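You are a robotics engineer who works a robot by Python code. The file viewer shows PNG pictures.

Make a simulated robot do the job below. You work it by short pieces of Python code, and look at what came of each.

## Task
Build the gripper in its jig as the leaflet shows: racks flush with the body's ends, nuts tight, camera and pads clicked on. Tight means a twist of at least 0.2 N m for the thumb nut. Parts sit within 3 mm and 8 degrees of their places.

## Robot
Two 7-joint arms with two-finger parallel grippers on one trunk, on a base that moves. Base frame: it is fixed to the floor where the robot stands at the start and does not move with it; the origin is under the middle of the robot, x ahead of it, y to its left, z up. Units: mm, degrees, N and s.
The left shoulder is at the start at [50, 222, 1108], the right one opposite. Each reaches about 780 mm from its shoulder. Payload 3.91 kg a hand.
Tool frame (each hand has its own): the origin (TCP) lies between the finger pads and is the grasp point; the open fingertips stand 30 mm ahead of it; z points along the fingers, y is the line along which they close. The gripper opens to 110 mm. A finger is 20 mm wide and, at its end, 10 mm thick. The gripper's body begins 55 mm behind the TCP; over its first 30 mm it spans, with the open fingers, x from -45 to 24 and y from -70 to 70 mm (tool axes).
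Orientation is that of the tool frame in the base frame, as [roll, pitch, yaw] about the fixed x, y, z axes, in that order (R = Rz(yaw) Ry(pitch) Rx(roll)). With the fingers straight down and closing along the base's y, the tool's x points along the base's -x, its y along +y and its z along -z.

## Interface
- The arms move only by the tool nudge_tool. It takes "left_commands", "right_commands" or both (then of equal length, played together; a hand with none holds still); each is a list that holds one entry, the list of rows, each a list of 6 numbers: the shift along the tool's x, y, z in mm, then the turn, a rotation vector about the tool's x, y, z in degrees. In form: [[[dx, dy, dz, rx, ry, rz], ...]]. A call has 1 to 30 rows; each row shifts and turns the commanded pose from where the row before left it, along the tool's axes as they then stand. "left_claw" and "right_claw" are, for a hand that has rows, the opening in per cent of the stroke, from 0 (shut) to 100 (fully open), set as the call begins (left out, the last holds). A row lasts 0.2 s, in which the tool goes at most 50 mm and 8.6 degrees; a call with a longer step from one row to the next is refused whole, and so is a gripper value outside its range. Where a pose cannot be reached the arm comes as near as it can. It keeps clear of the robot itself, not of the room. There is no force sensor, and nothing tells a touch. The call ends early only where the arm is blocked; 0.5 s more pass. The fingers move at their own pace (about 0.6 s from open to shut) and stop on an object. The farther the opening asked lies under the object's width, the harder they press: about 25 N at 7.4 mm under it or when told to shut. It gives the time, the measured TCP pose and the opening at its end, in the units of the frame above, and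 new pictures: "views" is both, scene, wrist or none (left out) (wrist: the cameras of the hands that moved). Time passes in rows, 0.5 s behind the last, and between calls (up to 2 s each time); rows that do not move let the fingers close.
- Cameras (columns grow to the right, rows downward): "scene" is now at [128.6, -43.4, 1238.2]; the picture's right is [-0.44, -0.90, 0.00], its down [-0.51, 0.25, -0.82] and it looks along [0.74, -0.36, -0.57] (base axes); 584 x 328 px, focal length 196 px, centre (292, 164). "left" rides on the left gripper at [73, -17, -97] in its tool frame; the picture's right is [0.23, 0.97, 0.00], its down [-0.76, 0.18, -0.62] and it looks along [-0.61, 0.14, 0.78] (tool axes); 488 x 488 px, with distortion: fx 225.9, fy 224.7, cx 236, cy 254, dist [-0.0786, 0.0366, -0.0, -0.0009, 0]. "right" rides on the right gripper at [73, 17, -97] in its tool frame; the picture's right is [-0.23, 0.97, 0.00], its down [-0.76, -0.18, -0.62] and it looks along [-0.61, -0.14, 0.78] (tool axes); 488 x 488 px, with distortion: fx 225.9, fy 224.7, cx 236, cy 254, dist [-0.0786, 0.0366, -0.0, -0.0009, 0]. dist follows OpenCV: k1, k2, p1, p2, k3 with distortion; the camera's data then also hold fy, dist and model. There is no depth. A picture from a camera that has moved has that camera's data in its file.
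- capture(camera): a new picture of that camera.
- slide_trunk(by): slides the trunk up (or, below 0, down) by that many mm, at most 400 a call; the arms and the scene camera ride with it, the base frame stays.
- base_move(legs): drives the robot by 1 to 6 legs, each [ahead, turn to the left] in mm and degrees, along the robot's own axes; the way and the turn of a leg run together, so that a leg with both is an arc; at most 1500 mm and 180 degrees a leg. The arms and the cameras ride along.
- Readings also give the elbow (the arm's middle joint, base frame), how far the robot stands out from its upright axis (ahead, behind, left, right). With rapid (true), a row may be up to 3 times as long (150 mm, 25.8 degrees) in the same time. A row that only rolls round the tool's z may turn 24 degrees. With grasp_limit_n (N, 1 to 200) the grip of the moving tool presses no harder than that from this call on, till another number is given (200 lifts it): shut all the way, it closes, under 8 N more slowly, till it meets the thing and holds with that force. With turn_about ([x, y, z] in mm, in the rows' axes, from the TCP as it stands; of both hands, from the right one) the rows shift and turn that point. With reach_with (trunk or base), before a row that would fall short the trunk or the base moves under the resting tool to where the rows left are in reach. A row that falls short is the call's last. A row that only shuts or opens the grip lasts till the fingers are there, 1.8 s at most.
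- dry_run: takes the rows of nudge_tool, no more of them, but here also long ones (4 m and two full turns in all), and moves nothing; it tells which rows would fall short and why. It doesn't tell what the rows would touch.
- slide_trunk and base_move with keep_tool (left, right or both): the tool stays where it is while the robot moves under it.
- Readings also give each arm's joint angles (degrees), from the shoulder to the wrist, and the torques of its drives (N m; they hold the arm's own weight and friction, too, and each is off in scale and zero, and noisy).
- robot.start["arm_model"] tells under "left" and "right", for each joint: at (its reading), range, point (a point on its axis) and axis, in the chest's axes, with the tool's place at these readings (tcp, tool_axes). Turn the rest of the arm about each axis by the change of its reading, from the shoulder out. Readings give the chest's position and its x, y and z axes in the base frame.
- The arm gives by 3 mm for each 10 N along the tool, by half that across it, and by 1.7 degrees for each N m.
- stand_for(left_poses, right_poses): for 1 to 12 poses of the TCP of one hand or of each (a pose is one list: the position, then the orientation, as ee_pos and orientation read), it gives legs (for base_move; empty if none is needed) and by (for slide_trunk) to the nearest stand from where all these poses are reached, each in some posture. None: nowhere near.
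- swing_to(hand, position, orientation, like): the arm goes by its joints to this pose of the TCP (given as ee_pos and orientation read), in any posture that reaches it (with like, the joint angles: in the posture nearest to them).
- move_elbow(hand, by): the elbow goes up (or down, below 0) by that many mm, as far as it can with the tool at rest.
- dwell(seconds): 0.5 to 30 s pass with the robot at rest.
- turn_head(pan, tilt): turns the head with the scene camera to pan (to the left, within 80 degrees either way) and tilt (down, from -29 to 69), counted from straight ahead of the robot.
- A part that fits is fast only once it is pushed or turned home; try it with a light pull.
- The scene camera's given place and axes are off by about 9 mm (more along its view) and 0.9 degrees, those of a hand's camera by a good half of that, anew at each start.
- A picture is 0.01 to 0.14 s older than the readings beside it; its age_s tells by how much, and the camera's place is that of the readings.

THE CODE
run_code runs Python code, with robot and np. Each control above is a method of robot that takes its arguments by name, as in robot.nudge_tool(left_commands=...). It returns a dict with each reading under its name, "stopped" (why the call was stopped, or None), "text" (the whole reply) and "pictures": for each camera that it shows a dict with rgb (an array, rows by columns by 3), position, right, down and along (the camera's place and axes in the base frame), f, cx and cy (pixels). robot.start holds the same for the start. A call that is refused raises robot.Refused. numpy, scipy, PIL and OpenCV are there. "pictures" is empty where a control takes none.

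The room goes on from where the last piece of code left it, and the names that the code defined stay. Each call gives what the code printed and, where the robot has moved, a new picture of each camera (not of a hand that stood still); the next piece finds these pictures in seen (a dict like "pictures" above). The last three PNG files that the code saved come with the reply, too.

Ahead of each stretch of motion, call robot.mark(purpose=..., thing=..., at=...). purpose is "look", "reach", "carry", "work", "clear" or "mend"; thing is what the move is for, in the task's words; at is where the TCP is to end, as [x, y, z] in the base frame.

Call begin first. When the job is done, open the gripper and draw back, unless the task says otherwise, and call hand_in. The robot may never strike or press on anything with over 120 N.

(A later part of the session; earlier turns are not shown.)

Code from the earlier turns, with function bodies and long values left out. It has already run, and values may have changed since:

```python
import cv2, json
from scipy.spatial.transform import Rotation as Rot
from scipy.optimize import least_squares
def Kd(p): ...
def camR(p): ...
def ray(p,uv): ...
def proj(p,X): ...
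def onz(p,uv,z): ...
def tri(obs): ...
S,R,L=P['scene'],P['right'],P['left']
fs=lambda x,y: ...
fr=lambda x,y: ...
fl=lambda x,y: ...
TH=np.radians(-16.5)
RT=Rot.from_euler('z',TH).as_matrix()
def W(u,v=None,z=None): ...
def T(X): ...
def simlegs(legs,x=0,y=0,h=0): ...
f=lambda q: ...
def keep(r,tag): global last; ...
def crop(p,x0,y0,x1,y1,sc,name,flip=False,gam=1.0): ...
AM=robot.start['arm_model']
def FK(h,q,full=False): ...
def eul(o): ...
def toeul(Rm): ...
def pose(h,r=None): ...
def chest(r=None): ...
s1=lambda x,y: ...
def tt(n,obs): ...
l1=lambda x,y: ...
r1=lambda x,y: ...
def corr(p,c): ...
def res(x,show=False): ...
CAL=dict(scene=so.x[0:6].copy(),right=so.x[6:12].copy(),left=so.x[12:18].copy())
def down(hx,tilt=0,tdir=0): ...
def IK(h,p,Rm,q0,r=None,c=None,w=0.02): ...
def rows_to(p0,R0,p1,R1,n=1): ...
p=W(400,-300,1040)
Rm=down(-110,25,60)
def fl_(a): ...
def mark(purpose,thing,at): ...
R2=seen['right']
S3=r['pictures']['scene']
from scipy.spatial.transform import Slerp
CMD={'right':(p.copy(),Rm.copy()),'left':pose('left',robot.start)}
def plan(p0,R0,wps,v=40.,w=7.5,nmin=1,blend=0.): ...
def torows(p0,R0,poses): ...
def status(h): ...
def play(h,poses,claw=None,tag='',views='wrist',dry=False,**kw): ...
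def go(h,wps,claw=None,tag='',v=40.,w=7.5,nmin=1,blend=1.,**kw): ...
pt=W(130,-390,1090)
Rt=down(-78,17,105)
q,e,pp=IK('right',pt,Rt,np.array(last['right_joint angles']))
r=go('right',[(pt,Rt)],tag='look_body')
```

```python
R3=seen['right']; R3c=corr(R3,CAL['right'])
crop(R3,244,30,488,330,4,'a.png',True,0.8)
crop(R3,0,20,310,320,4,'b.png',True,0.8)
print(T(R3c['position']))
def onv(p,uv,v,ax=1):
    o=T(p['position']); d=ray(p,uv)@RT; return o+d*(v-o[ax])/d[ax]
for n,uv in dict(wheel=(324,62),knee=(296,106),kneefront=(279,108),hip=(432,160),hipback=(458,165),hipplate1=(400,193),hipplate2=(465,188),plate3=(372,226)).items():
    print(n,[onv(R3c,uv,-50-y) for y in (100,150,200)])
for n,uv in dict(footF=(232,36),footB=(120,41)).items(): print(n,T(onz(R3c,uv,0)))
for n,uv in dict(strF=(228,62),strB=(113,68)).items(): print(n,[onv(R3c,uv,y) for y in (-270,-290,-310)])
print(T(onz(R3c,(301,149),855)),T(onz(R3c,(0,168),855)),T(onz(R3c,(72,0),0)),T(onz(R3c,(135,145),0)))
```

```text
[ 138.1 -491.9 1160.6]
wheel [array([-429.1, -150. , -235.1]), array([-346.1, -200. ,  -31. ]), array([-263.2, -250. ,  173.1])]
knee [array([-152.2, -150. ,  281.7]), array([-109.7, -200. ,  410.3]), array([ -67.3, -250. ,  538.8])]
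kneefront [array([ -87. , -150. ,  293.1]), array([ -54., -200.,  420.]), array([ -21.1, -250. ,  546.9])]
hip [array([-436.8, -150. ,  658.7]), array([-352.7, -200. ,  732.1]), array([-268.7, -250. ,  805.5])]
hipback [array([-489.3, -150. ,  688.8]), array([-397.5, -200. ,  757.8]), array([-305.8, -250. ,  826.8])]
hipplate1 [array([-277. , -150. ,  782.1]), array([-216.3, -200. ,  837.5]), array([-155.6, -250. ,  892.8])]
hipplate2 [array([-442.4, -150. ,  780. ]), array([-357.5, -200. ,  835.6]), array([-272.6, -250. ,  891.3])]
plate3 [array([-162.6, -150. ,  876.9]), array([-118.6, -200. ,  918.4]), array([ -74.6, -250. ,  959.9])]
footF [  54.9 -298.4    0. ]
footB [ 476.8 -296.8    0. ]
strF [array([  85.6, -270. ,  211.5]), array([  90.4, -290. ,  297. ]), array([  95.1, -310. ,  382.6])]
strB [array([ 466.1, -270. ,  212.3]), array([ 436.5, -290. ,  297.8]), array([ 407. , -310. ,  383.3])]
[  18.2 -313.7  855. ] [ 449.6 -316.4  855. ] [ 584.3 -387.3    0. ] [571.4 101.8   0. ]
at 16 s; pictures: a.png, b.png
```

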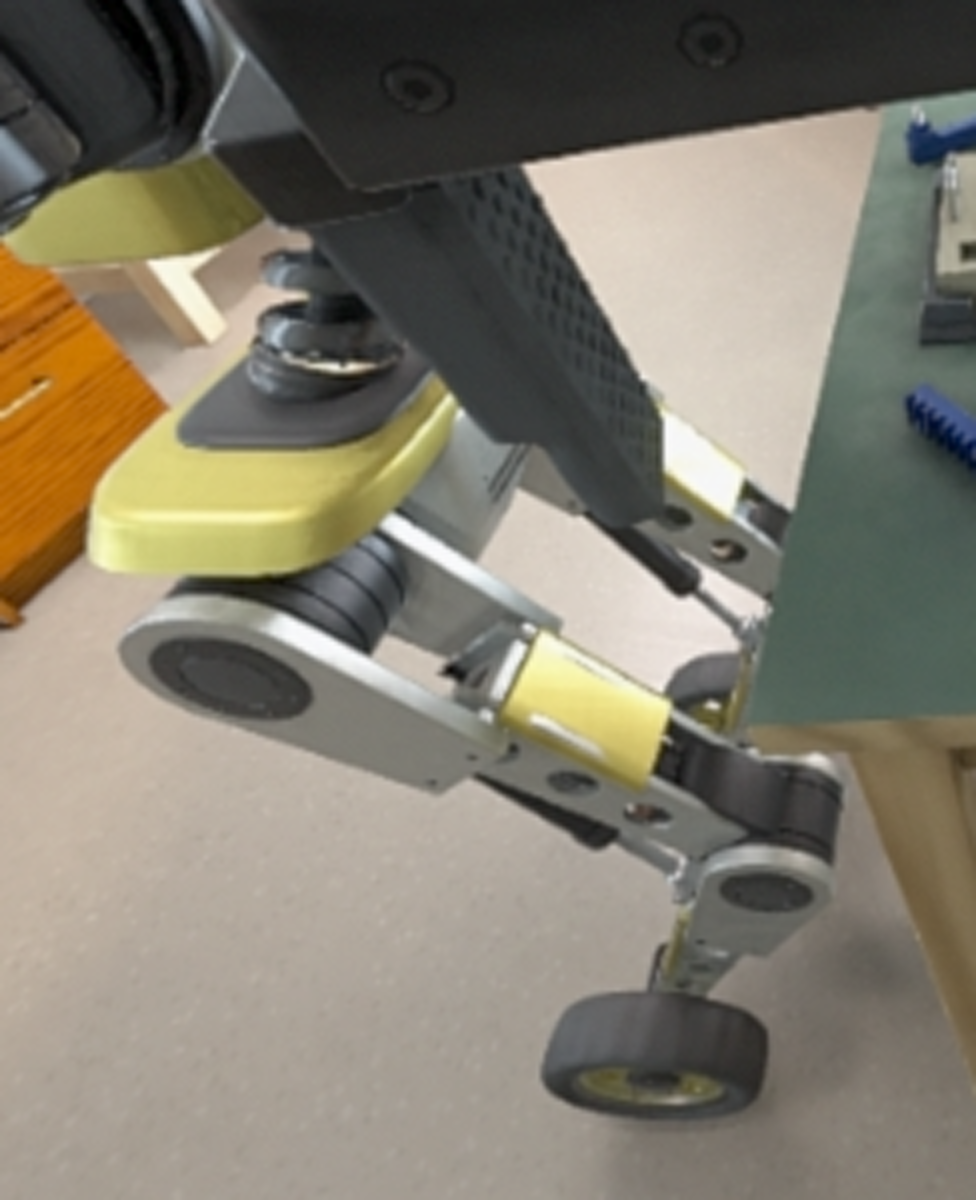

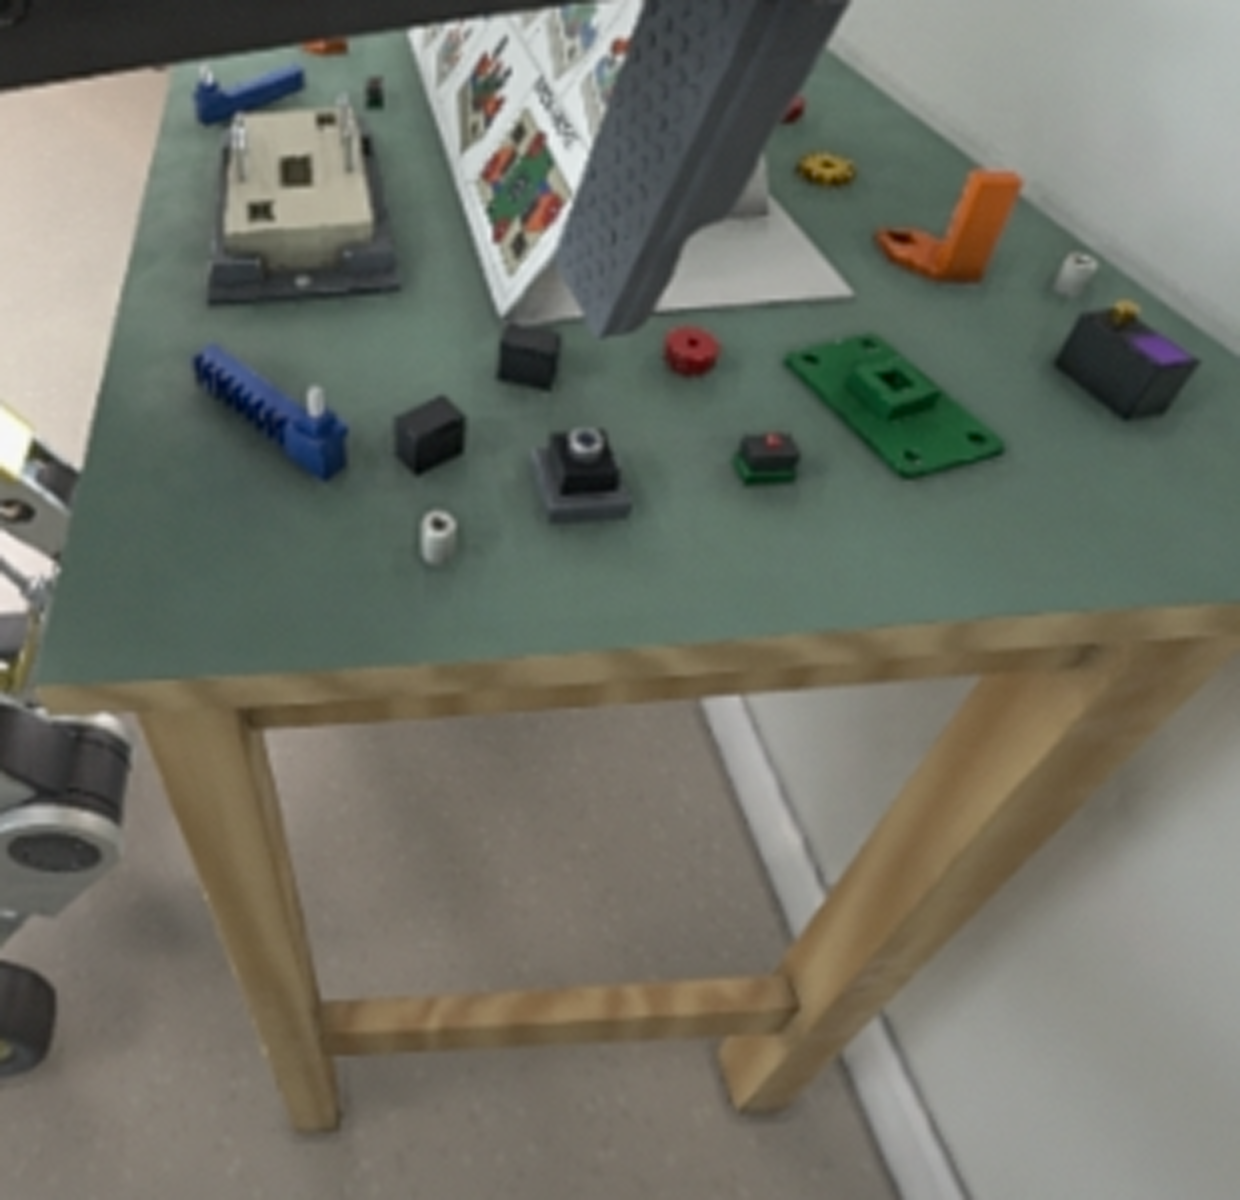

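```python
src=r'''
import numpy as np
from scipy.spatial.transform import Rotation as Rot
def rodr(a,th):
    K=np.array([[0,-a[2],a[1]],[a[2],0,-a[0]],[-a[1],a[0],0]]); return np.eye(3)+np.sin(th)*K+(1-np.cos(th))*K@K
'''
exec(src)
_AM={h:dict(ax=[np.array(a)/np.linalg.norm(a) for a in AM[h]['axis']],pt=np.array(AM[h]['point']),at=np.array(AM[h]['at']),tcp=np.array(AM[h]['tcp']),A=(lambda u,s,vt:u@vt)(*np.linalg.svd(np.array(AM[h]['tool_axes']).T)),rg=np.array(AM[h]['range'])) for h in AM}
def FK(h,q,full=False):
    m=_AM[h]; Rm=np.eye(3); t=np.zeros(3); pts=[]; axs=[]
    for i in range(7):
        a=m['ax'][i]; p=m['pt'][i]; pts.append(Rm@p+t); axs.append(Rm@a)
        Ri=rodr(a,np.radians(q[i]-m['at'][i])); t=t+Rm@(p-Ri@p); Rm=Rm@Ri
    out=(Rm@m['tcp']+t,Rm@m['A'])
    return out+(np.array(pts),np.array(axs)) if full else out
def rotv(M): return cv2.Rodrigues(M)[0].ravel()
def dls(h,p,Rm,q,cC,it=12,elb=None):
    c,C=cC; q=np.array(q,float); rg=_AM[h]['rg']; pl=C.T@(p-c); Rl=C.T@Rm
    for _ in range(it):
        a,B,pts,axs=FK(h,q,True); e=np.r_[pl-a,200*rotv(Rl@B.T)]
        if np.linalg.norm(e)<.05 and elb is None: break
        J=np.vstack([np.cross(axs,a-pts).T,200*axs.T])
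        if elb is not None:
            Je=np.cross(axs,pts[3]-pts).T; Je[:,3:]=0; J=np.vstack([J,.05*Je]); e=np.r_[e,.05*(C.T@(elb-c)-pts[3])]
        free=np.ones(7,bool)
        for k in range(3):
            Jf=J*free; dq=np.degrees(np.linalg.solve(Jf.T@Jf+25*np.eye(7),Jf.T@e))
            bad=((q>=rg[:,1]-.01)&(dq>0))|((q<=rg[:,0]+.01)&(dq<0))
            if not (bad&free).any(): break
            free&=~bad
        dq*=min(1,25/max(1e-9,abs(dq).max())); q=np.clip(q+dq,rg[:,0],rg[:,1])
    a,B=FK(h,q); return q,np.linalg.norm(np.r_[pl-a,200*rotv(Rl@B.T)])
def stand(u,v,hd,z): return W(u,v,z),RT@Rot.from_euler('z',hd,degrees=True).as_matrix()
def d_leaf(X):
    a=np.array([225,858.]); b=np.array([367,1118.]); P2=X[:,[0,2]]; t=np.clip((P2-a)@(b-a)/((b-a)@(b-a)),0,1)
    d=np.linalg.norm(P2-(a+t[:,None]*(b-a)),axis=1); dv=np.maximum(0,np.maximum(-128-X[:,1],X[:,1]-288))
    d1=np.hypot(d,dv)-4
    a=np.array([415,858.]); b=np.array([345,1078.]); t=np.clip((P2-a)@(b-a)/((b-a)@(b-a)),0,1)
    d=np.linalg.norm(P2-(a+t[:,None]*(b-a)),axis=1); dv=np.maximum(0,np.maximum(-55-X[:,1],X[:,1]-215))
    return np.minimum(d1,np.hypot(d,dv))
HAND=np.array([[x,y,z] for x in(-45,24) for y in(-70,0,70) for z in(-55,-85)]+[[x,y,z] for x in(-48,40) for y in(-72,0,72) for z in(-120,)]+[[x,y,z] for x in(97,) for y in(-10,45) for z in(-82,-130)]+[[0,y,z] for y in(-35,35) for z in (30,0,-30)],float)
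def clear(h,q,cC):
    c,C=cC; a,B,pts,_=FK(h,q,True); P_=T(pts@C.T+c); s=np.linspace(0,1,8)[:,None]
    up=P_[1]+s*(P_[3]-P_[1]); fo=P_[3]+s*(P_[5]-P_[3]); ha=T((HAND@B.T+a)@C.T+c); wr=P_[5]+s*.4*(T(C@a+c)-P_[5])
    X=np.vstack([up,fo,wr,ha]); rad=np.r_[[60]*8,[48]*8,[48]*8,[0]*len(ha)]
    return (d_leaf(X)-rad).min(),(590-X[:,0]-rad).min(),P_[3]
tg={'motor':(496,-208,895,-80),'pinion':(468,3,886,-90),'swR':(320,-245,890,-90),'swL':(190,160,890,-90),'sp1':(175,-265,887,-90),'sp2':(534,-130,887,-90),'sp3':(522,157,887,-90),'sp4':(477,134,887,-90),'rackR':(90,-180,887,-140),'rackL':(100,150,887,-170),'board':(396,-211,886,-90),'nut1':(317,-164,886,-90),'nut2':(479,88,886,-90),'nut3':(503,214,886,-90),'nut4':(469,271,886,-90),'cam':(250,-250,890,-90),'fingB':(475,-92,920,-90),'fingL':(170,280,920,-90),'pad1':(175,-210,890,-90),'pad2':(235,-165,890,-90),'jigC':(122,7,925,-90),'jigFar':(145,68,925,-90),'jigFF':(105,75,940,-90)}
def best(name,cC,tilt=0):
    u,v,z,hx=tg[name]; sh=T(cC[0]+cC[1]@[50,-222,0]); td=np.degrees(np.arctan2(v-sh[1],u-sh[0]))
    p_=W(u,v,z); R_=down(hx,tilt,td); out=[]
    wr=p_-190*R_[:,2]; shw=cC[0]+cC[1]@[50,-222,0]; d=(wr-shw)/np.linalg.norm(wr-shw); side=np.cross(d,[0,0,1]); side/=np.linalg.norm(side); upv=np.cross(side,d)
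    for sw in (-40,0,40,80):
        el=(wr+shw)/2+200*(np.cos(np.radians(sw))*upv+np.sin(np.radians(sw))*side)
        for q0 in ([120,70,-100,60,30,-70,-30],[20,110,10,60,30,-70,-30]):
            q,e=dls('right',p_,R_,q0,cC,25,el); q,e=dls('right',p_,R_,q,cC,10)
            if e<1:
                a,b,E=clear('right',q,cC); rg=_AM['right']['rg']; out.append((min(a,b,60)+min(20,np.minimum(q-rg[:,0],rg[:,1]-q).min()),a,b,q,E,sw))
    return max(out,key=lambda o:o[0]) if out else None
for st in [(250,-570,125,1200),(290,-530,155,1235)]:
    cC=stand(*st); print('stand',st,'shoulder',T(cC[0]+cC[1]@[50,-222,0]))
    for n in tg:
        for tilt in (0,10,20,30,45):
            b=best(n,cC,tilt)
            if b: break
        print('  ',n,tilt,None if not b else (round(b[1]),round(b[2]),b[3].round().astype(int).tolist(),b[4].round().tolist(),b[5]))
```

```text
stand (250, -570, 125, 1200) shoulder [ 403.2 -401.7 1200. ]
   motor 0 (99, 13, [-29, 136, -49, 139, 10, -10, 134], [517.0, -186.0, 1372.0], 0)
   pinion 0 (9, -98, [101, 87, -125, 94, 89, -66, 42], [628.0, -206.0, 1194.0], 40)
   swR 45 None
   swL 10 (-2, 127, [87, 22, -140, 24, 136, -59, 30], [323.0, -116.0, 1169.0], 40)
   sp1 0 (91, 127, [116, 13, -146, 128, 81, -36, 141], [295.0, -147.0, 1311.0], 40)
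   sp2 0 (78, -16, [-31, 134, -47, 120, 155, -7, -2], [524.0, -181.0, 1361.0], 0)
   sp3 0 (57, -4, [72, 55, -86, 19, 98, -76, -2], [491.0, -122.0, 1142.0], 80)
   sp4 0 (18, 24, [98, 57, -147, 46, 132, -60, 10], [506.0, -122.0, 1208.0], 40)
   rackR 0 (113, 127, [111, 11, -143, 101, 109, -40, 156], [280.0, -146.0, 1292.0], 40)
   rackL 20 (28, 127, [86, 14, -140, 25, 133, -47, 120], [286.0, -130.0, 1164.0], 40)
   board 0 (30, 99, [-47, 147, -19, 142, 22, -18, 157], [431.0, -149.0, 1356.0], -40)
   nut1 0 (-16, 47, [-52, 132, 9, 130, 77, -36, 106], [483.0, -136.0, 1310.0], 40)
   nut2 0 (19, -28, [109, 68, -147, 67, 115, -58, 23], [558.0, -148.0, 1223.0], -40)
   nut3 20 (35, 20, [70, 58, -86, 31, 89, -55, 10], [506.0, -128.0, 1141.0], 80)
   nut4 45 (0, 32, [64, 55, -83, 35, 66, -29, 33], [498.0, -130.0, 1120.0], 80)
   cam 0 (49, 127, [-65, 147, 29, 138, 67, -44, 138], [393.0, -118.0, 1293.0], 40)
   fingB 0 (26, 43, [-34, 144, -36, 119, 164, -14, 2], [472.0, -178.0, 1385.0], -40)
   fingL 45 None
   pad1 0 (40, 127, [115, 22, -147, 121, 89, -39, 122], [338.0, -130.0, 1304.0], -40)
   pad2 0 (-3, 127, [-60, 147, 23, 123, 88, -36, 110], [402.0, -125.0, 1312.0], 40)
   jigC 0 (73, 127, [108, 22, -145, 70, 129, -55, 62], [328.0, -122.0, 1270.0], 40)
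   jigFar 0 (53, 127, [102, 22, -144, 53, 134, -61, 48], [328.0, -116.0, 1241.0], 40)
   jigFF 0 (60, 127, [97, 15, -142, 38, 137, -68, 45], [289.0, -127.0, 1222.0], 40)
stand (290, -530, 155, 1235) shoulder [ 338.5 -307.7 1235. ]
   motor 0 (83, 16, [6, 113, -122, 140, -45, -33, 172], [477.0, -62.0, 1333.0], -40)
   pinion 0 (9, 50, [0, 118, -88, 109, 164, -9, -8], [453.0, -61.0, 1357.0], 0)
   swR 45 (41, 23, [-26, 55, -76, 143, -50, -114, 141], [507.0, -130.0, 1064.0], 80)
   swL 0 (-6, 137, [48, 76, -66, 65, 88, -70, 53], [393.0, -19.0, 1179.0], 80)
   sp1 0 (91, 191, [96, 45, -144, 141, 49, -58, 172], [223.0, -33.0, 1241.0], -40)
   sp2 0 (78, -16, [37, 128, -131, 125, 27, -5, 104], [545.0, -137.0, 1365.0], 0)
   sp3 0 (61, -4, [68, 107, -121, 61, 127, -50, 4], [522.0, -73.0, 1251.0], 40)
   sp4 0 (18, 9, [56, 108, -109, 75, 121, -45, 17], [521.0, -74.0, 1272.0], 40)
   rackR 0 (-52, 187, [35, 58, -60, 122, 58, -88, 172], [343.0, -42.0, 1099.0], 80)
   rackL 0 (73, 191, [96, 54, -147, 54, 130, -53, 129], [271.0, -17.0, 1239.0], 40)
   board 45 None
   nut1 45 None
   nut2 0 (19, 39, [0, 112, -82, 88, 164, -25, -8], [455.0, -49.0, 1329.0], 0)
   nut3 0 (42, 15, [30, 90, -96, 36, 151, -58, -8], [456.0, -34.0, 1216.0], 0)
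   nut4 10 (17, 53, [38, 80, -94, 21, 140, -55, -5], [422.0, -27.0, 1179.0], 40)
   cam 45 None
   fingB 0 (26, 43, [-49, 129, -73, 130, 103, 36, 62], [318.0, -31.0, 1345.0], -40)
   fingL 20 (26, 191, [93, 62, -144, 41, 127, -42, 36], [309.0, -11.0, 1227.0], 40)
   pad1 0 (40, 191, [-65, 142, 13, 138, 49, -37, 172], [213.0, -50.0, 1317.0], -40)
   pad2 0 (-3, 191, [-55, 135, -9, 141, 33, -30, 172], [264.0, -37.0, 1337.0], -40)
   jigC 0 (73, 191, [-50, 125, 6, 102, 109, -40, 86], [312.0, -26.0, 1330.0], 40)
   jigFar 0 (53, 191, [-50, 120, 5, 91, 117, -44, 70], [331.0, -21.0, 1317.0], 40)
   jigFF 0 (96, 191, [-56, 125, 12, 84, 122, -47, 68], [302.0, -23.0, 1317.0], 40)
at 16 s; pictures: none, as the robot has not moved
```

```python
def sub1(w,p,q):
    pp=p-w*(w@p); qq=q-w*(w@q); return np.arctan2(w@np.cross(pp,qq),pp@qq)
def three(w1,w2,w3,Rm):
    p=w3; q=Rm@w3; d=w1@w2; al=(d*(w2@p)-w1@q)/(d*d-1); be=(d*(w1@q)-w2@p)/(d*d-1); cr=np.cross(w1,w2)
    g2=(1-al*al-be*be-2*al*be*d)/(cr@cr); out=[]
    for g in (np.sqrt(max(g2,0)),-np.sqrt(max(g2,0))):
        z=al*w1+be*w2+g*cr; t2=sub1(w2,p,z); t1=sub1(w1,z,q)
        M=rodr(w2,-t2)@rodr(w1,-t1)@Rm; x=np.cross(w3,w2); out.append(np.degrees([t1,t2,sub1(w3,x,M@x)]))
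    return out
def wrapq(q,rg):
    m=rg.mean(1); return (q-m+180)%360-180+m
_D={}
for h in _AM:
    m=_AM[h]; qs=np.linspace(m['rg'][3,0]+8,m['rg'][3,1],300)
    _D[h]=(qs,np.array([np.linalg.norm(rodr(m['ax'][3],np.radians(x-m['at'][3]))@(m['pt'][5]-m['pt'][3])+m['pt'][3]-m['pt'][1]) for x in qs]))
print(_D['right'][1][[0,10,30,-1]],_D['right'][0][[0,10,30,-1]])
def AIK(h,p,Rm,cC,sws=range(-180,180,10)):
    """swivel 0: elbow up, + outward"""
    c,C=cC; m=_AM[h]; pl=C.T@(p-c); Rl=C.T@Rm; G=Rl@m['A'].T
    wr=pl+G@(m['pt'][5]-m['tcp']); sh=m['pt'][1]; D=np.linalg.norm(wr-sh); qs,ds=_D[h]
    if D>ds.max() or D<ds[-1]: return []
    i0=ds.argmax(); q4=np.interp(-D,-ds[i0:],qs[i0:]); R4=rodr(m['ax'][3],np.radians(q4-m['at'][3]))
    d0=R4@(m['pt'][5]-m['pt'][3])+m['pt'][3]-sh; d0/=np.linalg.norm(d0); n0=np.cross(d0,m['ax'][3]); n0/=np.linalg.norm(n0)
    if n0@m['ax'][2]*np.sign(m['ax'][2]@d0)<0: n0=-n0
    B0=np.stack([d0,n0,np.cross(d0,n0)],1); d=(wr-sh)/D; side=np.cross(d,[0,0,1.]); side/=np.linalg.norm(side); up=np.cross(side,d)
    if h=='left': side=-side
    out=[]
    for sw in sws:
        n=np.cos(np.radians(sw))*up+np.sin(np.radians(sw))*side; Rs=np.stack([d,n,np.cross(d,n)],1)@B0.T
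        for a in three(*m['ax'][:3],Rs):
            for b in three(*m['ax'][4:],R4.T@Rs.T@G):
                q=wrapq(np.r_[a,q4-m['at'][3],b]+m['at'],m['rg'])
                mg=np.minimum(q-m['rg'][:,0],m['rg'][:,1]-q)
                if mg.min()>=0: out.append((sw,q,mg[[0,1,2,4,5,6]].min()))
    return out
o=AIK('right',*pose('right'),chest()); print([(s_,q.round().astype(int).tolist()) for s_,q,_ in o][:6])
print([np.linalg.norm(chest()[1]@FK('right',q)[0]+chest()[0]-pose('right')[0]).round(1) for _,q,_ in o][:6])
b2=lambda x,y:(488-x/4,270-y/4); b3=lambda x,y:(310-x/4,320-y/4)
R2c=corr(R2,CAL['right'])
for n,uv in dict(g1=b2(315,358),g2=b2(732,213),corner=b2(822,305)).items(): print(n,T(onz(R2c,uv,858)))
print(T(onz(R3c,b3(768,213),858)),T(onz(R3c,b3(855,294),858)))
crop(R2,270,120,470,310,5,'a.png',True); crop(S,0,55,100,175,7,'b.png')
```

```text
[586.8 585.9 581.5 219.2] [ 10.   14.5  23.4 144. ]
[(-60, [131, -22, 109, 97, -125, -102, -170]), (-60, [131, -22, 109, 97, 55, 102, 10]), (-50, [138, -19, 118, 97, -131, -96, -165]), (-50, [138, -19, 118, 97, 49, 96, 15]), (-40, [145, -15, 127, 97, -137, -90, -160]), (-40, [145, -15, 127, 97, 43, 90, 20])]
[np.float64(0.2), np.float64(0.2), np.float64(0.2), np.float64(0.2), np.float64(0.2), np.float64(0.2)]
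g1 [248.5 -45.8 858. ]
g2 [411.9 -45.4 858. ]
corner [ 422.  -126.3  858. ]
[400.7 -48.4 858. ] [ 410.6 -130.   858. ]
at 16 s; pictures: a.png, b.png
```

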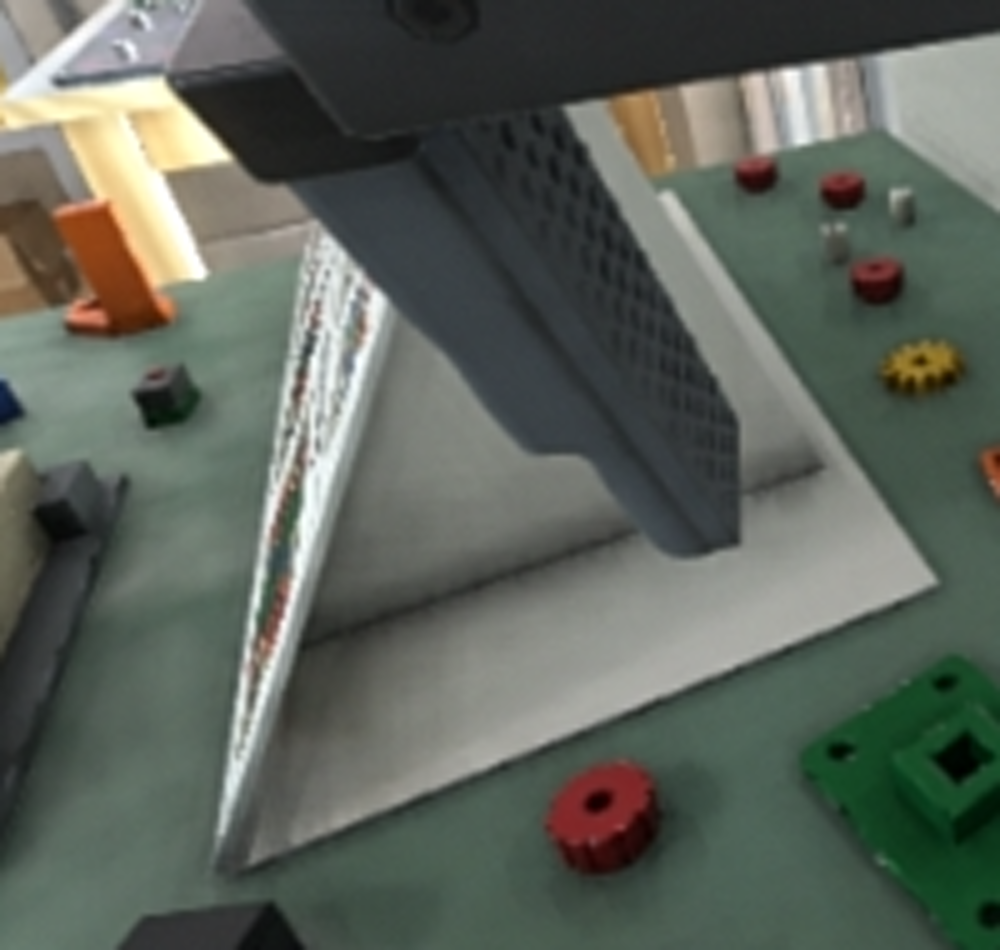

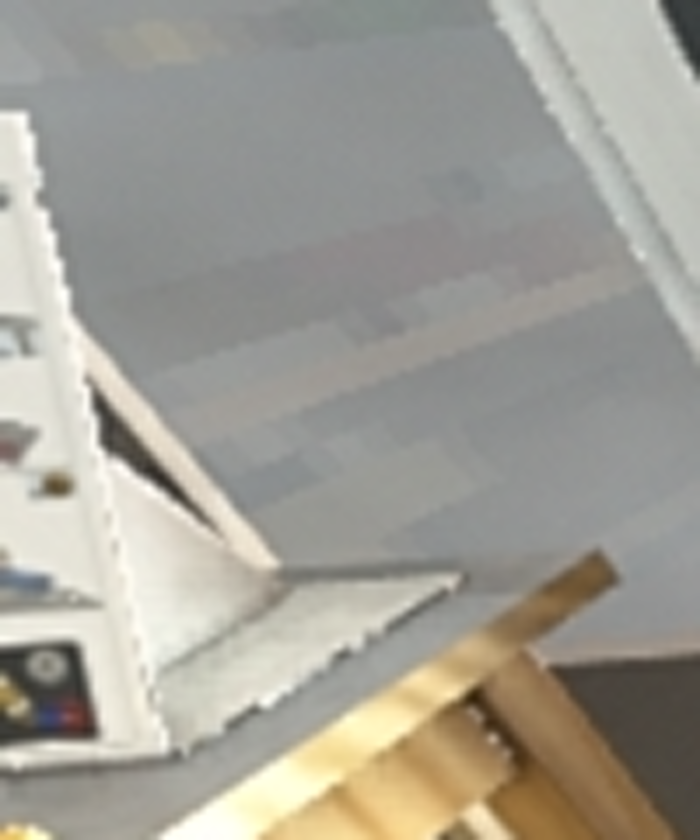

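```python
def d_leaf(X):
    a=np.array([225,858.]); b=np.array([367,1118.]); P2=X[:,[0,2]]; t=np.clip((P2-a)@(b-a)/((b-a)@(b-a)),0,1)
    d=np.linalg.norm(P2-(a+t[:,None]*(b-a)),axis=1); dv=np.maximum(0,np.maximum(-128-X[:,1],X[:,1]-288))
    d1=np.hypot(d,dv)-4
    a=np.array([412,858.]); b=np.array([325,1040.]); t=np.clip((P2-a)@(b-a)/((b-a)@(b-a)),0,1)
    d=np.linalg.norm(P2-(a+t[:,None]*(b-a)),axis=1); dv=np.maximum(0,np.maximum(-55-X[:,1],X[:,1]-215))
    return np.minimum(d1,np.hypot(d,dv))
def clear(h,q,cC):
    c,C=cC; a,B,pts,_=FK(h,q,True); P_=T(pts@C.T+c); s=np.linspace(0,1,8)[:,None]
    up=P_[1]+s*(P_[3]-P_[1]); fo=P_[3]+s*(P_[5]-P_[3]); H=HAND*([1,1,1] if h=='right' else [1,-1,1]); ha=T((H@B.T+a)@C.T+c); wr=P_[5]+s*.4*(T(C@a+c)-P_[5])
    X=np.vstack([up,fo,wr]); rad=np.r_[[60]*8,[48]*8,[48]*8]
    over=(X[:,0]>-40)&(X[:,1]>-370)
    arm=min((d_leaf(X)-rad).min(),(590-X[:,0]-rad).min(),(X[over,2]-rad[over]-900).min() if over.any() else 999)
    return arm,min(d_leaf(ha).min(),(590-ha[:,0]).min()),P_[3]
def survey(h,st,names,mc=8,mj=4,tilts=(0,10,20,30,45)):
    cC=stand(*st); sh=T(cC[0]+cC[1]@_AM[h]['pt'][1]); print('stand',st,h,'shoulder',sh)
    for n in names:
        u,v,z,hx=tg[n]; td=np.degrees(np.arctan2(v-sh[1],u-sh[0]))
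        for tilt in tilts:
            o=[(s_,q,mg,clear(h,q,cC)) for s_,q,mg in AIK(h,W(u,v,z),down(hx,tilt,td),cC)]
            ok=[x for x in o if x[2]>=mj and x[3][0]>=mc]
            if ok: break
        g={}
        for s_,q,mg,cl in ok: g.setdefault(('hi' if q[1]>90 else 'lo')+('A' if q[5]*(1 if h=='right' else -1)>0 else 'B'),[]).append(s_)
        def rng(l):
            l=sorted(set(l)); out=[];a=l[0]
            for x,y in zip(l,l[1:]+[999]):
                if y-x>10: out.append(f'{a}..{x}'); a=y
            return ','.join(out)
        print('  ',n,tilt,{k:rng(v) for k,v in g.items()},[round(max(x[3][0] for x in ok)),round(ok[0][3][1])] if ok else None)
BK=['motor','pinion','sp2','sp3','sp4','nut2','nut3','nut4','fingB','jigC','jigFar','jigFF','swL','rackL','fingL','rackR','sp1','pad1','pad2']
survey('right',(260,-510,138,1230),BK)
survey('right',(370,-545,170,1230),BK)
```

```text
stand (260, -510, 138, 1230) right shoulder [ 371.5 -311.4 1230. ]
   motor 45 {} None
   pinion 0 {'loB': '-30..-10,10..10', 'loA': '-30..10', 'hiB': '-20..-10,10..10', 'hiA': '-20..10'} [47, 21]
   sp2 0 {'loA': '-60..-10', 'hiA': '-40..-10'} [8, -16]
   sp3 0 {'loB': '-180..-180,-60..-20,150..170', 'loA': '-60..-20', 'hiA': '0..0', 'hiB': '20..20'} [20, -4]
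   sp4 0 {'loB': '-180..-180,-40..-20,140..170', 'loA': '-40..-20', 'hiA': '-10..0,30..30', 'hiB': '20..30'} [50, 30]
   nut2 0 {'loB': '-40..-10,10..20,150..150', 'loA': '-40..0,20..20', 'hiB': '-20..-10,10..20', 'hiA': '-20..0,20..20'} [52, 32]
   nut3 0 {'loB': '-50..-40,40..150', 'loA': '-50..-40'} [36, 15]
   nut4 10 {'loB': '30..120'} [37, 30]
   fingB 0 {'loB': '-50..0', 'loA': '-50..-10', 'hiB': '-20..10', 'hiA': '-20..-10,10..10'} [55, 43]
   jigC 0 {'loB': '60..80', 'loA': '60..80'} [71, 73]
   jigFar 0 {'loB': '-140..-130,-60..-40,60..80', 'loA': '-60..-60,60..80'} [91, 53]
   jigFF 0 {'loB': '-140..-130,-50..-40,50..80', 'loA': '50..80'} [106, 95]
   swL 0 {'loB': '-150..-40,50..60', 'loA': '50..60'} [49, -3]
   rackL 0 {'loB': '-180..-40,40..80', 'loA': '-150..-40,40..80'} [53, 96]
   fingL 20 {'loB': '-160..-40,40..70', 'loA': '40..70'} [61, 25]
   rackR 0 {'loA': '50..80'} [53, 114]
   sp1 0 {'loB': '60..80', 'loA': '60..80'} [53, 91]
   pad1 0 {'loB': '60..70', 'loA': '60..70'} [56, 40]
   pad2 10 {'loB': '-170..-170,150..150'} [19, 10]
stand (370, -545, 170, 1230) right shoulder [ 359.3 -317.5 1230. ]
   motor 0 {'loB': '-60..-50', 'loA': '-60..-50', 'hiB': '-60..-50', 'hiA': '-60..-30'} [46, 16]
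   pinion 0 {'loB': '-30..-20', 'loA': '-30..-20', 'hiB': '-30..-10,10..20', 'hiA': '-30..20'} [47, 21]
   sp2 0 {'loA': '-60..-50', 'hiA': '-50..-10'} [8, -16]
   sp3 0 {'loB': '-60..-30,140..170', 'loA': '-60..-30', 'hiB': '-40..-20,20..30,140..170', 'hiA': '-40..0'} [20, -4]
   sp4 0 {'loB': '-180..-180,-40..-20,140..170', 'loA': '-40..-20', 'hiB': '-40..-20,20..30', 'hiA': '-40..0,30..30'} [48, 30]
   nut2 0 {'loB': '-40..-20,150..150', 'loA': '-40..-20', 'hiB': '-40..-10,10..20', 'hiA': '-40..0,20..20'} [52, 32]
   nut3 0 {'hiB': '60..140', 'loB': '80..140'} [39, 15]
   nut4 20 {'loB': '-20..-20,80..130', 'loA': '-20..-10,80..110', 'hiA': '-10..-10,50..110', 'hiB': '20..20,50..130'} [45, 21]
   fingB 0 {'loB': '-50..-30', 'loA': '-50..-30', 'hiB': '-50..10', 'hiA': '-50..-10,10..10'} [56, 43]
   jigC 0 {'loB': '-130..-30,80..80', 'loA': '-100..-50,80..80', 'hiB': '10..70', 'hiA': '10..70'} [91, 73]
   jigFar 0 {'loB': '-140..-20,80..80', 'loA': '-100..-50,80..80', 'hiA': '-10..70', 'hiB': '20..70'} [91, 53]
   jigFF 0 {'loB': '-140..-30,70..80', 'hiA': '0..60', 'hiB': '20..60', 'loA': '70..80'} [106, 95]
   swL 0 {'loB': '-150..-30,60..60', 'loA': '-80..-80,60..60', 'hiB': '20..40', 'hiA': '20..40'} [49, -3]
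   rackL 0 {'loB': '-180..-40,50..80', 'loA': '-150..-40,50..80'} [53, 96]
   fingL 20 {'loB': '-170..-50,40..70', 'loA': '40..70'} [65, 26]
   rackR 0 {'hiA': '30..40', 'loA': '70..80'} [53, 114]
   sp1 0 {'loB': '70..80', 'loA': '70..80'} [53, 91]
   pad1 0 {'hiA': '30..50', 'hiB': '40..50', 'loB': '70..70', 'loA': '70..70'} [56, 40]
   pad2 0 {'loB': '-60..-50', 'loA': '-60..-50', 'hiA': '10..60', 'hiB': '30..60'} [20, -3]
at 16 s; pictures: none, as the robot has not moved
```

```python
def survey2(st,names,h='right',mc=8,mj=3,tilts=(0,8,15,25,35)):
    cC=stand(*st); sh=T(cC[0]+cC[1]@_AM[h]['pt'][1]); s=f'stand {st} shoulder {sh}: '
    for n in names:
        u,v,z,hx=tg[n]; td=np.degrees(np.arctan2(v-sh[1],u-sh[0]))
        for tilt in tilts:
            ok=sorted({s_ for s_,q,mg in AIK(h,W(u,v,z),down(hx,tilt,td),cC,range(10,171,5)) if mg>=mj and q[5]<0 and clear(h,q,cC)[0]>=mc})
            if ok: break
        ok2=[x for x in ok if x<=ok[0]+5*ok.index(x)] if ok else []
        s+=f"{n}[{tilt}] {ok2[0]}..{ok2[-1]}; " if ok else f'{n} NO; '
    print(s)
tg['via']=(370,-225,980,-90)
AL=list(tg)
for st in [(130,-570,115,1230),(150,-520,120,1230),(190,-480,125,1230),(60,-520,100,1230),(60,-600,100,1230),(100,-620,115,1180)]: survey2(st,AL)
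```

```text
stand (130, -570, 115, 1230) shoulder [ 310.3 -430.8 1230. ]: motor[0] 10..10; pinion[0] 15..40; swR[0] 15..45; swL[15] 40..80; sp1[0] 60..135; sp2[0] 10..15; sp3[25] 35..170; sp4[8] 35..100; rackR[0] 45..75; rackL[25] 40..100; board[0] 10..30; nut1[15] 15..50; nut2[0] 40..170; nut3 NO; nut4 NO; cam[0] 65..80; fingB[0] 10..30; fingL NO; pad1[0] 55..135; pad2[0] 35..40; jigC[0] 45..80; jigFar[0] 45..80; jigFF[0] 40..170; via[0] 20..35; 
stand (150, -520, 120, 1230) shoulder [ 317.4 -365.6 1230. ]: motor[0] 120..135; pinion[0] 10..30; swR NO; swL[0] 40..70; sp1[0] 60..75; sp2[8] 130..155; sp3[0] 30..125; sp4[0] 45..160; rackR[0] 80..80; rackL[0] 40..170; board[0] 10..20; nut1[15] 10..20; nut2[0] 20..30; nut3[15] 30..85; nut4[35] 40..45; cam NO; fingB[0] 10..20; fingL[35] 40..75; pad1[0] 60..70; pad2[0] 35..40; jigC[0] 50..85; jigFar[0] 50..80; jigFF[0] 45..85; via NO; 
stand (190, -480, 125, 1230) shoulder [ 343.3 -311.6 1230. ]: motor[0] 115..135; pinion[0] 10..20; swR NO; swL[0] 45..70; sp1[0] 65..85; sp2[8] 125..155; sp3[0] 130..165; sp4[0] 15..35; rackR[0] 45..45; rackL[0] 40..80; board NO; nut1 NO; nut2[0] 10..30; nut3[0] 35..130; nut4[15] 35..110; cam NO; fingB[0] 10..10; fingL[15] 40..170; pad1[0] 55..75; pad2 NO; jigC[0] 50..85; jigFar[0] 50..80; jigFF[0] 50..85; via NO; 
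stand (60, -520, 100, 1230) shoulder [ 270.1 -432.2 1230. ]: motor[0] 10..25; pinion[0] 50..170; swR[0] 20..50; swL[15] 40..95; sp1[0] 60..140; sp2[0] 10..25; sp3[35] 40..170; sp4[15] 35..105; rackR[0] 45..80; rackL[15] 40..170; board[0] 10..35; nut1[15] 25..50; nut2[0] 35..100; nut3 NO; nut4 NO; cam[0] 65..80; fingB[0] 10..40; fingL NO; pad1[0] 55..135; pad2[0] 60..135; jigC[0] 45..85; jigFar[0] 40..85; jigFF[0] 40..170; via[0] 20..45; 
stand (60, -600, 100, 1230) shoulder [ 270.1 -512.2 1230. ]: motor[0] 10..35; pinion[0] 40..170; swR[0] 25..55; swL NO; sp1[0] 55..135; sp2[0] 15..35; sp3 NO; sp4 NO; rackR[0] 45..145; rackL NO; board[0] 15..45; nut1[15] 25..40; nut2[25] 100..110; nut3 NO; nut4 NO; cam[0] 60..135; fingB[0] 15..40; fingL NO; pad1[0] 50..140; pad2[0] 55..140; jigC[0] 40..170; jigFar[8] 40..170; jigFF[15] 40..170; via[0] 25..50; 
stand (100, -620, 115, 1180) shoulder [ 280.3 -480.8 1180. ]: motor[0] 10..30; pinion[0] 20..25; swR[0] 15..50; swL[25] 40..170; sp1[0] 45..125; sp2[0] 15..35; sp3 NO; sp4[25] 75..150; rackR[0] 50..130; rackL[35] 40..170; board[0] 10..40; nut1[15] 15..60; nut2[15] 45..170; nut3 NO; nut4 NO; cam[0] 30..80; fingB[0] 15..45; fingL NO; pad1[0] 40..125; pad2[0] 30..125; jigC[0] 45..150; jigFar[0] 40..170; jigFF[0] 40..170; via[0] 10..10;
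at 16 s; pictures: none, as the robot has not moved
```

```python
def detail(st,n,tilt=0,hx=None,sws=(15,30,45,60,75,90,120),h='right',td=None):
    cC=stand(*st) if not isinstance(st[0],np.ndarray) else st; sh=T(cC[0]+cC[1]@_AM[h]['pt'][1]); u,v,z,hx0=tg[n] if isinstance(n,str) else n
    td=np.degrees(np.arctan2(v-sh[1],u-sh[0])) if td is None else td; print(n,'tilt',tilt)
    for s_,q,mg in AIK(h,W(u,v,z),down(hx0 if hx is None else hx,tilt,td),cC,sws):
        cl=clear(h,q,cC); print('   ',s_,q.round().astype(int).tolist(),round(cl[0]),round(cl[1]),cl[2].round().astype(int).tolist())
st=(50,-540,102,1235); print(T(stand(*st)[0]+stand(*st)[1]@[50,-222,0]))
for n in ['motor','pinion','via','jigC','board']: detail(st,n,sws=(20,40,60,90))
```

```text
[ 256.8 -444.9 1235. ]
motor tilt 0
    20 [153, 60, 141, 110, 114, -20, 1] 32 16 [498, -316, 1353]
    20 [-27, 120, -39, 110, 114, -20, 1] 32 16 [498, -316, 1353]
    40 [1, 109, -53, 110, 95, -36, 10] -5 16 [535, -376, 1317]
    40 [1, 109, -53, 110, -85, 36, -170] -5 16 [535, -376, 1317]
    60 [58, 104, -96, 110, 84, -53, 10] -24 16 [554, -429, 1261]
    60 [58, 104, -96, 110, -96, 53, -170] -24 16 [554, -429, 1261]
    90 [-58, 63, 41, 110, 70, -77, 3] -12 16 [542, -484, 1157]
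    90 [122, 117, -139, 110, 70, -77, 3] -12 16 [542, -484, 1157]
pinion tilt 0
    60 [88, 64, -122, 63, 106, -59, 7] 50 21 [480, -248, 1219]
    90 [52, 65, -64, 63, 80, -75, 8] 42 21 [488, -274, 1154]
    90 [52, 65, -64, 63, -100, 75, -172] 42 21 [488, -274, 1154]
via tilt 0
    20 [-21, 141, -30, 136, 102, -20, 45] 45 46 [428, -311, 1440]
    20 [-21, 141, -30, 136, -78, 20, -135] 45 46 [428, -311, 1440]
    40 [-7, 125, -32, 136, 91, -38, 49] 37 46 [493, -357, 1395]
    40 [-7, 125, -32, 136, -89, 38, -131] 37 46 [493, -357, 1395]
    60 [17, 111, -46, 136, 85, -57, 48] -7 46 [537, -400, 1327]
    60 [17, 111, -46, 136, -95, 57, -132] -7 46 [537, -400, 1327]
    90 [111, 107, -123, 136, 76, -85, 44] -23 46 [553, -446, 1200]
    90 [111, 107, -123, 136, -104, 85, -136] -23 46 [553, -446, 1200]
jigC tilt 0
    40 [105, 18, -145, 76, 124, -49, 49] 91 73 [280, -154, 1295]
    40 [105, 18, -145, 76, -56, 49, -131] 91 73 [280, -154, 1295]
    60 [96, 27, -125, 76, 105, -60, 55] 82 73 [318, -154, 1253]
    60 [96, 27, -125, 76, -75, 60, -125] 82 73 [318, -154, 1253]
    90 [77, 33, -91, 76, 81, -79, 56] 7 73 [345, -167, 1174]
    90 [77, 33, -91, 76, -99, 79, -124] 7 73 [345, -167, 1174]
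board tilt 0
    20 [-43, 128, -21, 123, 75, -18, 65] 43 35 [463, -264, 1352]
    20 [-43, 128, -21, 123, -105, 18, -115] 43 34 [463, -264, 1352]
    40 [-30, 112, -22, 123, 75, -35, 54] 14 35 [516, -320, 1315]
    40 [-30, 112, -22, 123, -105, 35, -126] 14 34 [516, -320, 1315]
    60 [14, 97, -55, 123, 71, -52, 47] -17 35 [547, -377, 1258]
    60 [14, 97, -55, 123, -109, 52, -133] -17 34 [547, -377, 1258]
    90 [-47, 68, 22, 123, 63, -77, 36] -13 35 [543, -448, 1151]
    90 [-47, 68, 22, 123, -117, 77, -144] -13 34 [543, -448, 1151]
at 16 s; pictures: none, as the robot has not moved
```

```python
print('cabinet',T(onz(R3c,(446,228),0)),T(onz(R3c,(485,176),0)))
mark('reach','motor',pose('right')[0]+[0,0,122])
r=keep(robot.slide_trunk(by=122),'trunk'); print(r['text'])
```

```text
cabinet [-1861.4  1012.9     0. ] [-1686.2   456.1     0. ]
time_s: 18.1
left_ee_pos: [549.4, -348.3, 1325.8]
left_orientation: [180.0, -0.1, 162.5]
left_finger_gap: 110.0
left_joint angles: [121.6, 3.7, -77.9, 65.5, 115.3, -114.1, 70.9]
left_joint torques: [12.55, 0.84, 4.82, -2.27, -0.01, -0.05, 0.16]
left_elbow: [525.1, -88.2, 1389.9]
right_ee_pos: [430.9, -641.1, 1210.8]
right_orientation: [178.9, 17.0, -94.8]
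right_finger_gap: 110.0
right_joint angles: [92.6, 69.3, -61.7, 97.9, 113.9, -114.8, -64.2]
right_joint torques: [9.12, -0.94, 4.47, -0.33, 0.34, -0.03, 0.01]
right_elbow: [181.3, -733.8, 1242.9]
trunk travel left (down, up): [-472.0, 10.0]
robot x, y, heading: [167.6, -203.6, -17.4]
stands out: [456.0, 293.0, 293.0, 560.0]
chest position: [169.9, -209.1, 1230.1]
chest axes: [[0.9529, -0.3034, -0.0002], [0.3034, 0.9529, 0.0001], [0.0001, -0.0001, 1.0]]
head pan, tilt: [-26.1, 68.7]
at 18 s; pictures: scene, right, left
```

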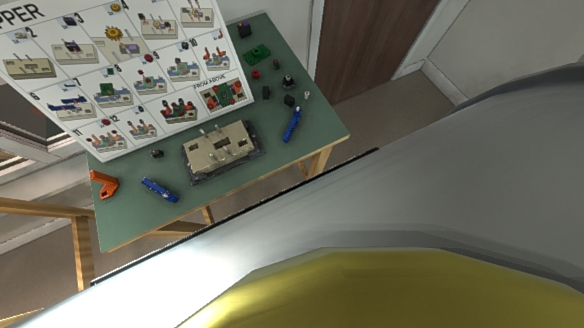

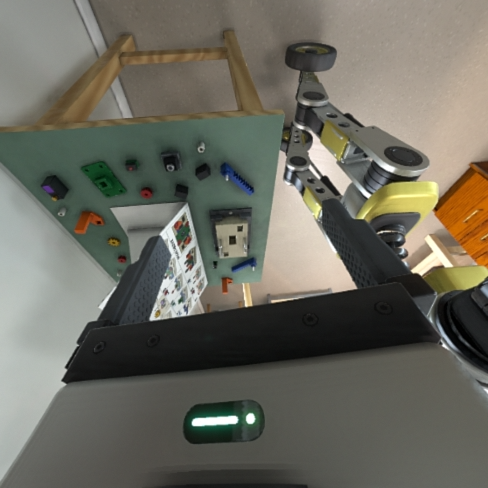

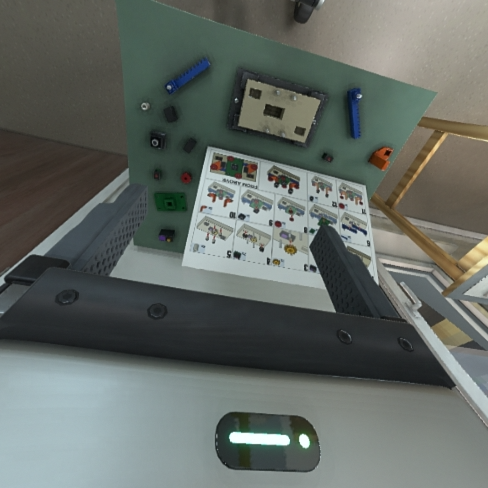

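```python
R4=seen['right']; L4=seen['left']; S4=seen['scene']; R4c=corr(R4,CAL['right'])
print('knee front',onv(R4c,(297,100),-200),'wheel',onv(R4c,(286,55),-270),onv(R4c,(337,52),-270),'hip',onv(R4c,(403,155),-200))
def base_T(r=None):
    c,C=chest(r); t=T(c); return t[0],t[1],np.degrees(np.arctan2(C[1,0],C[0,0])-TH)
print(base_T())
def trace(legs,x,y,h,n=12):
    out=[(x,y,h)]
    for a,t in legs:
        for k in range(n):
            x,y,h=simlegs([[a/n,t/n]],x,y,np.radians(h)); out.append((x,y,h))
    return np.array(out)
def check_drive(legs):
    tr=trace(legs,*base_T()); c,C=chest(); wh=np.array([[x,y] for x in(-140,-40,65) for y in(-235,235)]+[[x,y] for x in(-175,120) for y in(-160,0,160)])
    feet=np.array([[75,-280],[497,-280],[75,285]]); m1=m2=m3=1e9; arm=1e9
    for x,y,h in tr:
        Rz=Rot.from_euler('z',h,degrees=True).as_matrix()[:2,:2]; w=wh@Rz.T+[x,y]
        m1=min(m1,np.linalg.norm(w[:,None]-feet,axis=2).min()-28)
        b=np.array([[x_,y_] for x_ in(-175,60) for y_ in(-160,-80,0,80,160)])@Rz.T+[x,y]
        m2=min(m2,np.hypot(np.maximum(15-b[:,0],0),np.maximum(-316-b[:,1],0)).min())
        cC=stand(x,y,h,c[2])
        for hh in('left','right'): arm=min(arm,*clear(hh,np.array(last[hh+'_joint angles']),cC)[:2])
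    print('end',tr[-1],'wheel/knee-legs',round(m1),'hips-top',round(m2),'arms',round(arm),'maxu',tr[:,0].max())
    return tr
b0=base_T()
def mk(x): return [[0,x[0]],[x[1],0],[x[2],x[3]],[0,x[4]]]
goal=np.array([62,-640,100])
def f(x): return np.r_[np.array(simlegs(mk(x),b0[0],b0[1],np.radians(b0[2])))-goal,(x[0]-88)*3,(x[3]-72)*3]
x=least_squares(f,[88,-300,-400,72,-60]).x; legs=[fl_(l) for l in mk(x)]; print(legs); tr=check_drive(legs+[[120,0]])
```

```text
knee front [-126.1 -200.   484.6] wheel [-126.2 -270.   275.1] [-316.7 -270.   263.8] hip [-297.3 -200.   827.4]
(np.float64(-240.9426377205061), np.float64(-49.5728285281862), np.float64(-1.161291729959052))
[[0.0, 88.0], [-111.6767128164789, 0.0], [-609.3146457729539, 72.0], [0.0, -58.83870827004095]]
end [  41.2 -521.8  100. ] wheel/knee-legs 39 hips-top 74 arms 11 maxu 62.000000000000455
at 18 s; pictures: none, as the robot has not moved
```

```python
legs=[[0,88.0],[-111.7,0],[-609.3,72.0],[0,-25.0]]
tr=check_drive(legs)
mark('reach','motor',W(496,-208,900))
r=keep(robot.base_move(legs=legs),'base2'); print(r['text']); print(base_T(), T([*r['robot x, y, heading'][:2],0]), r['robot x, y, heading'][2]+16.5)
```

```text
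end [  62.  -640.   133.8] wheel/knee-legs 39 hips-top 74 arms 87 maxu 61.99128607939862
time_s: 26.3
left_ee_pos: [232.8, 30.3, 1325.7]
left_orientation: [-180.0, 0.1, -103.6]
left_finger_gap: 110.0
left_joint angles: [121.7, 3.6, -77.8, 65.4, 115.3, -114.2, 70.8]
left_joint torques: [11.93, 1.61, 4.46, -1.92, 0.04, 0.05, 0.15]
left_elbow: [-22.8, -12.2, 1390.3]
right_ee_pos: [533.0, -65.2, 1210.4]
right_orientation: [178.8, 17.1, -0.7]
right_finger_gap: 110.0
right_joint angles: [92.7, 69.0, -61.6, 97.6, 114.0, -115.2, -64.1]
right_joint torques: [8.67, -0.39, 4.27, -0.1, 0.29, 0.02, -0.02]
right_elbow: [639.8, -305.3, 1243.5]
trunk travel left (down, up): [-472.0, 10.0]
robot x, y, heading: [117.7, -359.1, 76.7]
stands out: [456.0, 293.0, 293.0, 559.0]
chest position: [120.2, -357.1, 1230.6]
chest axes: [[0.2347, 0.9721, 0.0], [-0.9721, 0.2347, 0.0], [0.0, 0.0, 1.0]]
head pan, tilt: [-26.1, 68.7]
stopped in leg 3: the robot was blocked (the scanner: something stands in the base's way); the commanded pose is now the measured one
(np.float64(-246.56170752727476), np.float64(-205.59371192046376), np.float64(92.92649281663202)) [-248.4 -208.2    0. ] 93.2
at 26 s; pictures: scene, right, left
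```

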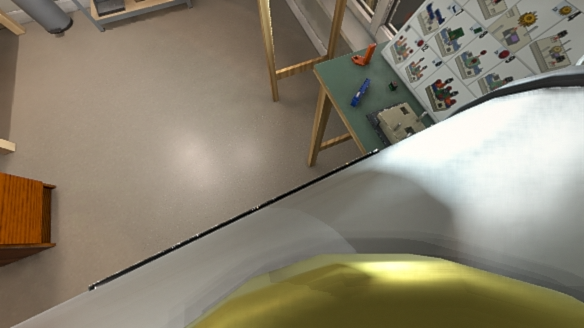

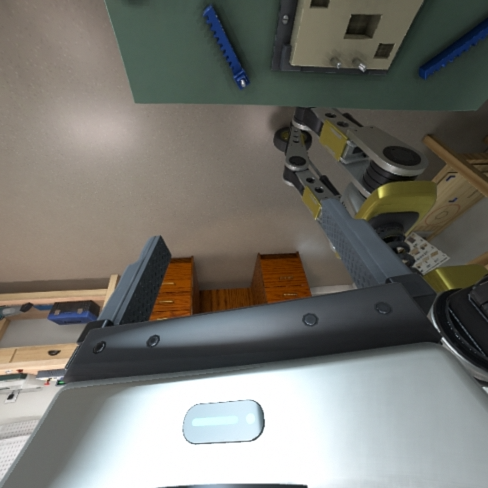

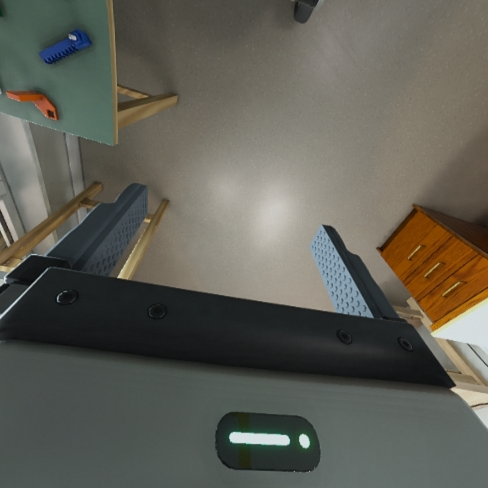

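```python
R5=seen['right']; R5c=corr(R5,CAL['right']); L5=seen['left']; L5c=corr(L5,CAL['left'])
crop(R5,360,100,488,300,6,'a.png',False,0.7)
for uv in [(426,138),(430,143),(452,165),(437,190),(420,235),(455,215),(488,200)]: print(uv,T(onz(R5c,uv,0)))
print('left foot',T(onz(L5c,(177,98),0)),'other table',T(onz(L5c,(167,200),0)),T(onz(L5c,(100,184),0)))
try: print(robot.stand_for(right_poses=[fl_(W(496,-208,895))+toeul(down(-80))]))
except Exception as e: print(e)
for n in ['pinion','sp3','nut3','nut4']:
    u,v,z,hx=tg[n]
    o=robot.stand_for(right_poses=[fl_(W(u,v,z))+toeul(down(hx))]); print(n,{k:o[k] for k in o if k in('legs','by')}, None if not o.get('legs') else trace(o['legs'],*base_T())[-1])
```

```text
(426, 138) [ -449.1 -1165.      0. ]
(430, 143) [ -480.6 -1220.5     0. ]
(452, 165) [ -638.2 -1533.3     0. ]
(437, 190) [ -860.9 -1612.5     0. ]
(420, 235) [-1441.  -1928.4     0. ]
(455, 215) [-1156.  -2068.1     0. ]
(488, 200) [ -980.4 -2212.1     0. ]
left foot [ 59.6 292.4   0. ] other table [ 42.9 904.    0. ] [488.8 912.1   0. ]
{'stopped': None, 'text': 'legs: [[0.0, 33.7], [-540.8, 0.0], [0.0, -33.7]]\nby: 0.0', 'legs': [[0.0, 33.7], [-540.8, 0.0], [0.0, -33.7]], 'by': 0.0, 'pictures': {}}
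pinion {'legs': [[0.0, -18.4], [237.2, 0.0], [0.0, 18.4]], 'by': 0.0} [-183.3   23.    92.9]
sp3 {'legs': [[0.0, -18.4], [237.2, 0.0], [0.0, 18.4]], 'by': -100.0} [-183.3   23.    92.9]
nut3 {'legs': [[0.0, -18.4], [237.2, 0.0], [0.0, 18.4]], 'by': -100.0} [-183.3   23.    92.9]
nut4 {'legs': [[0.0, -18.4], [237.2, 0.0], [0.0, 18.4]], 'by': -100.0} [-183.3   23.    92.9]
at 26 s; pictures: scene, a.png
```

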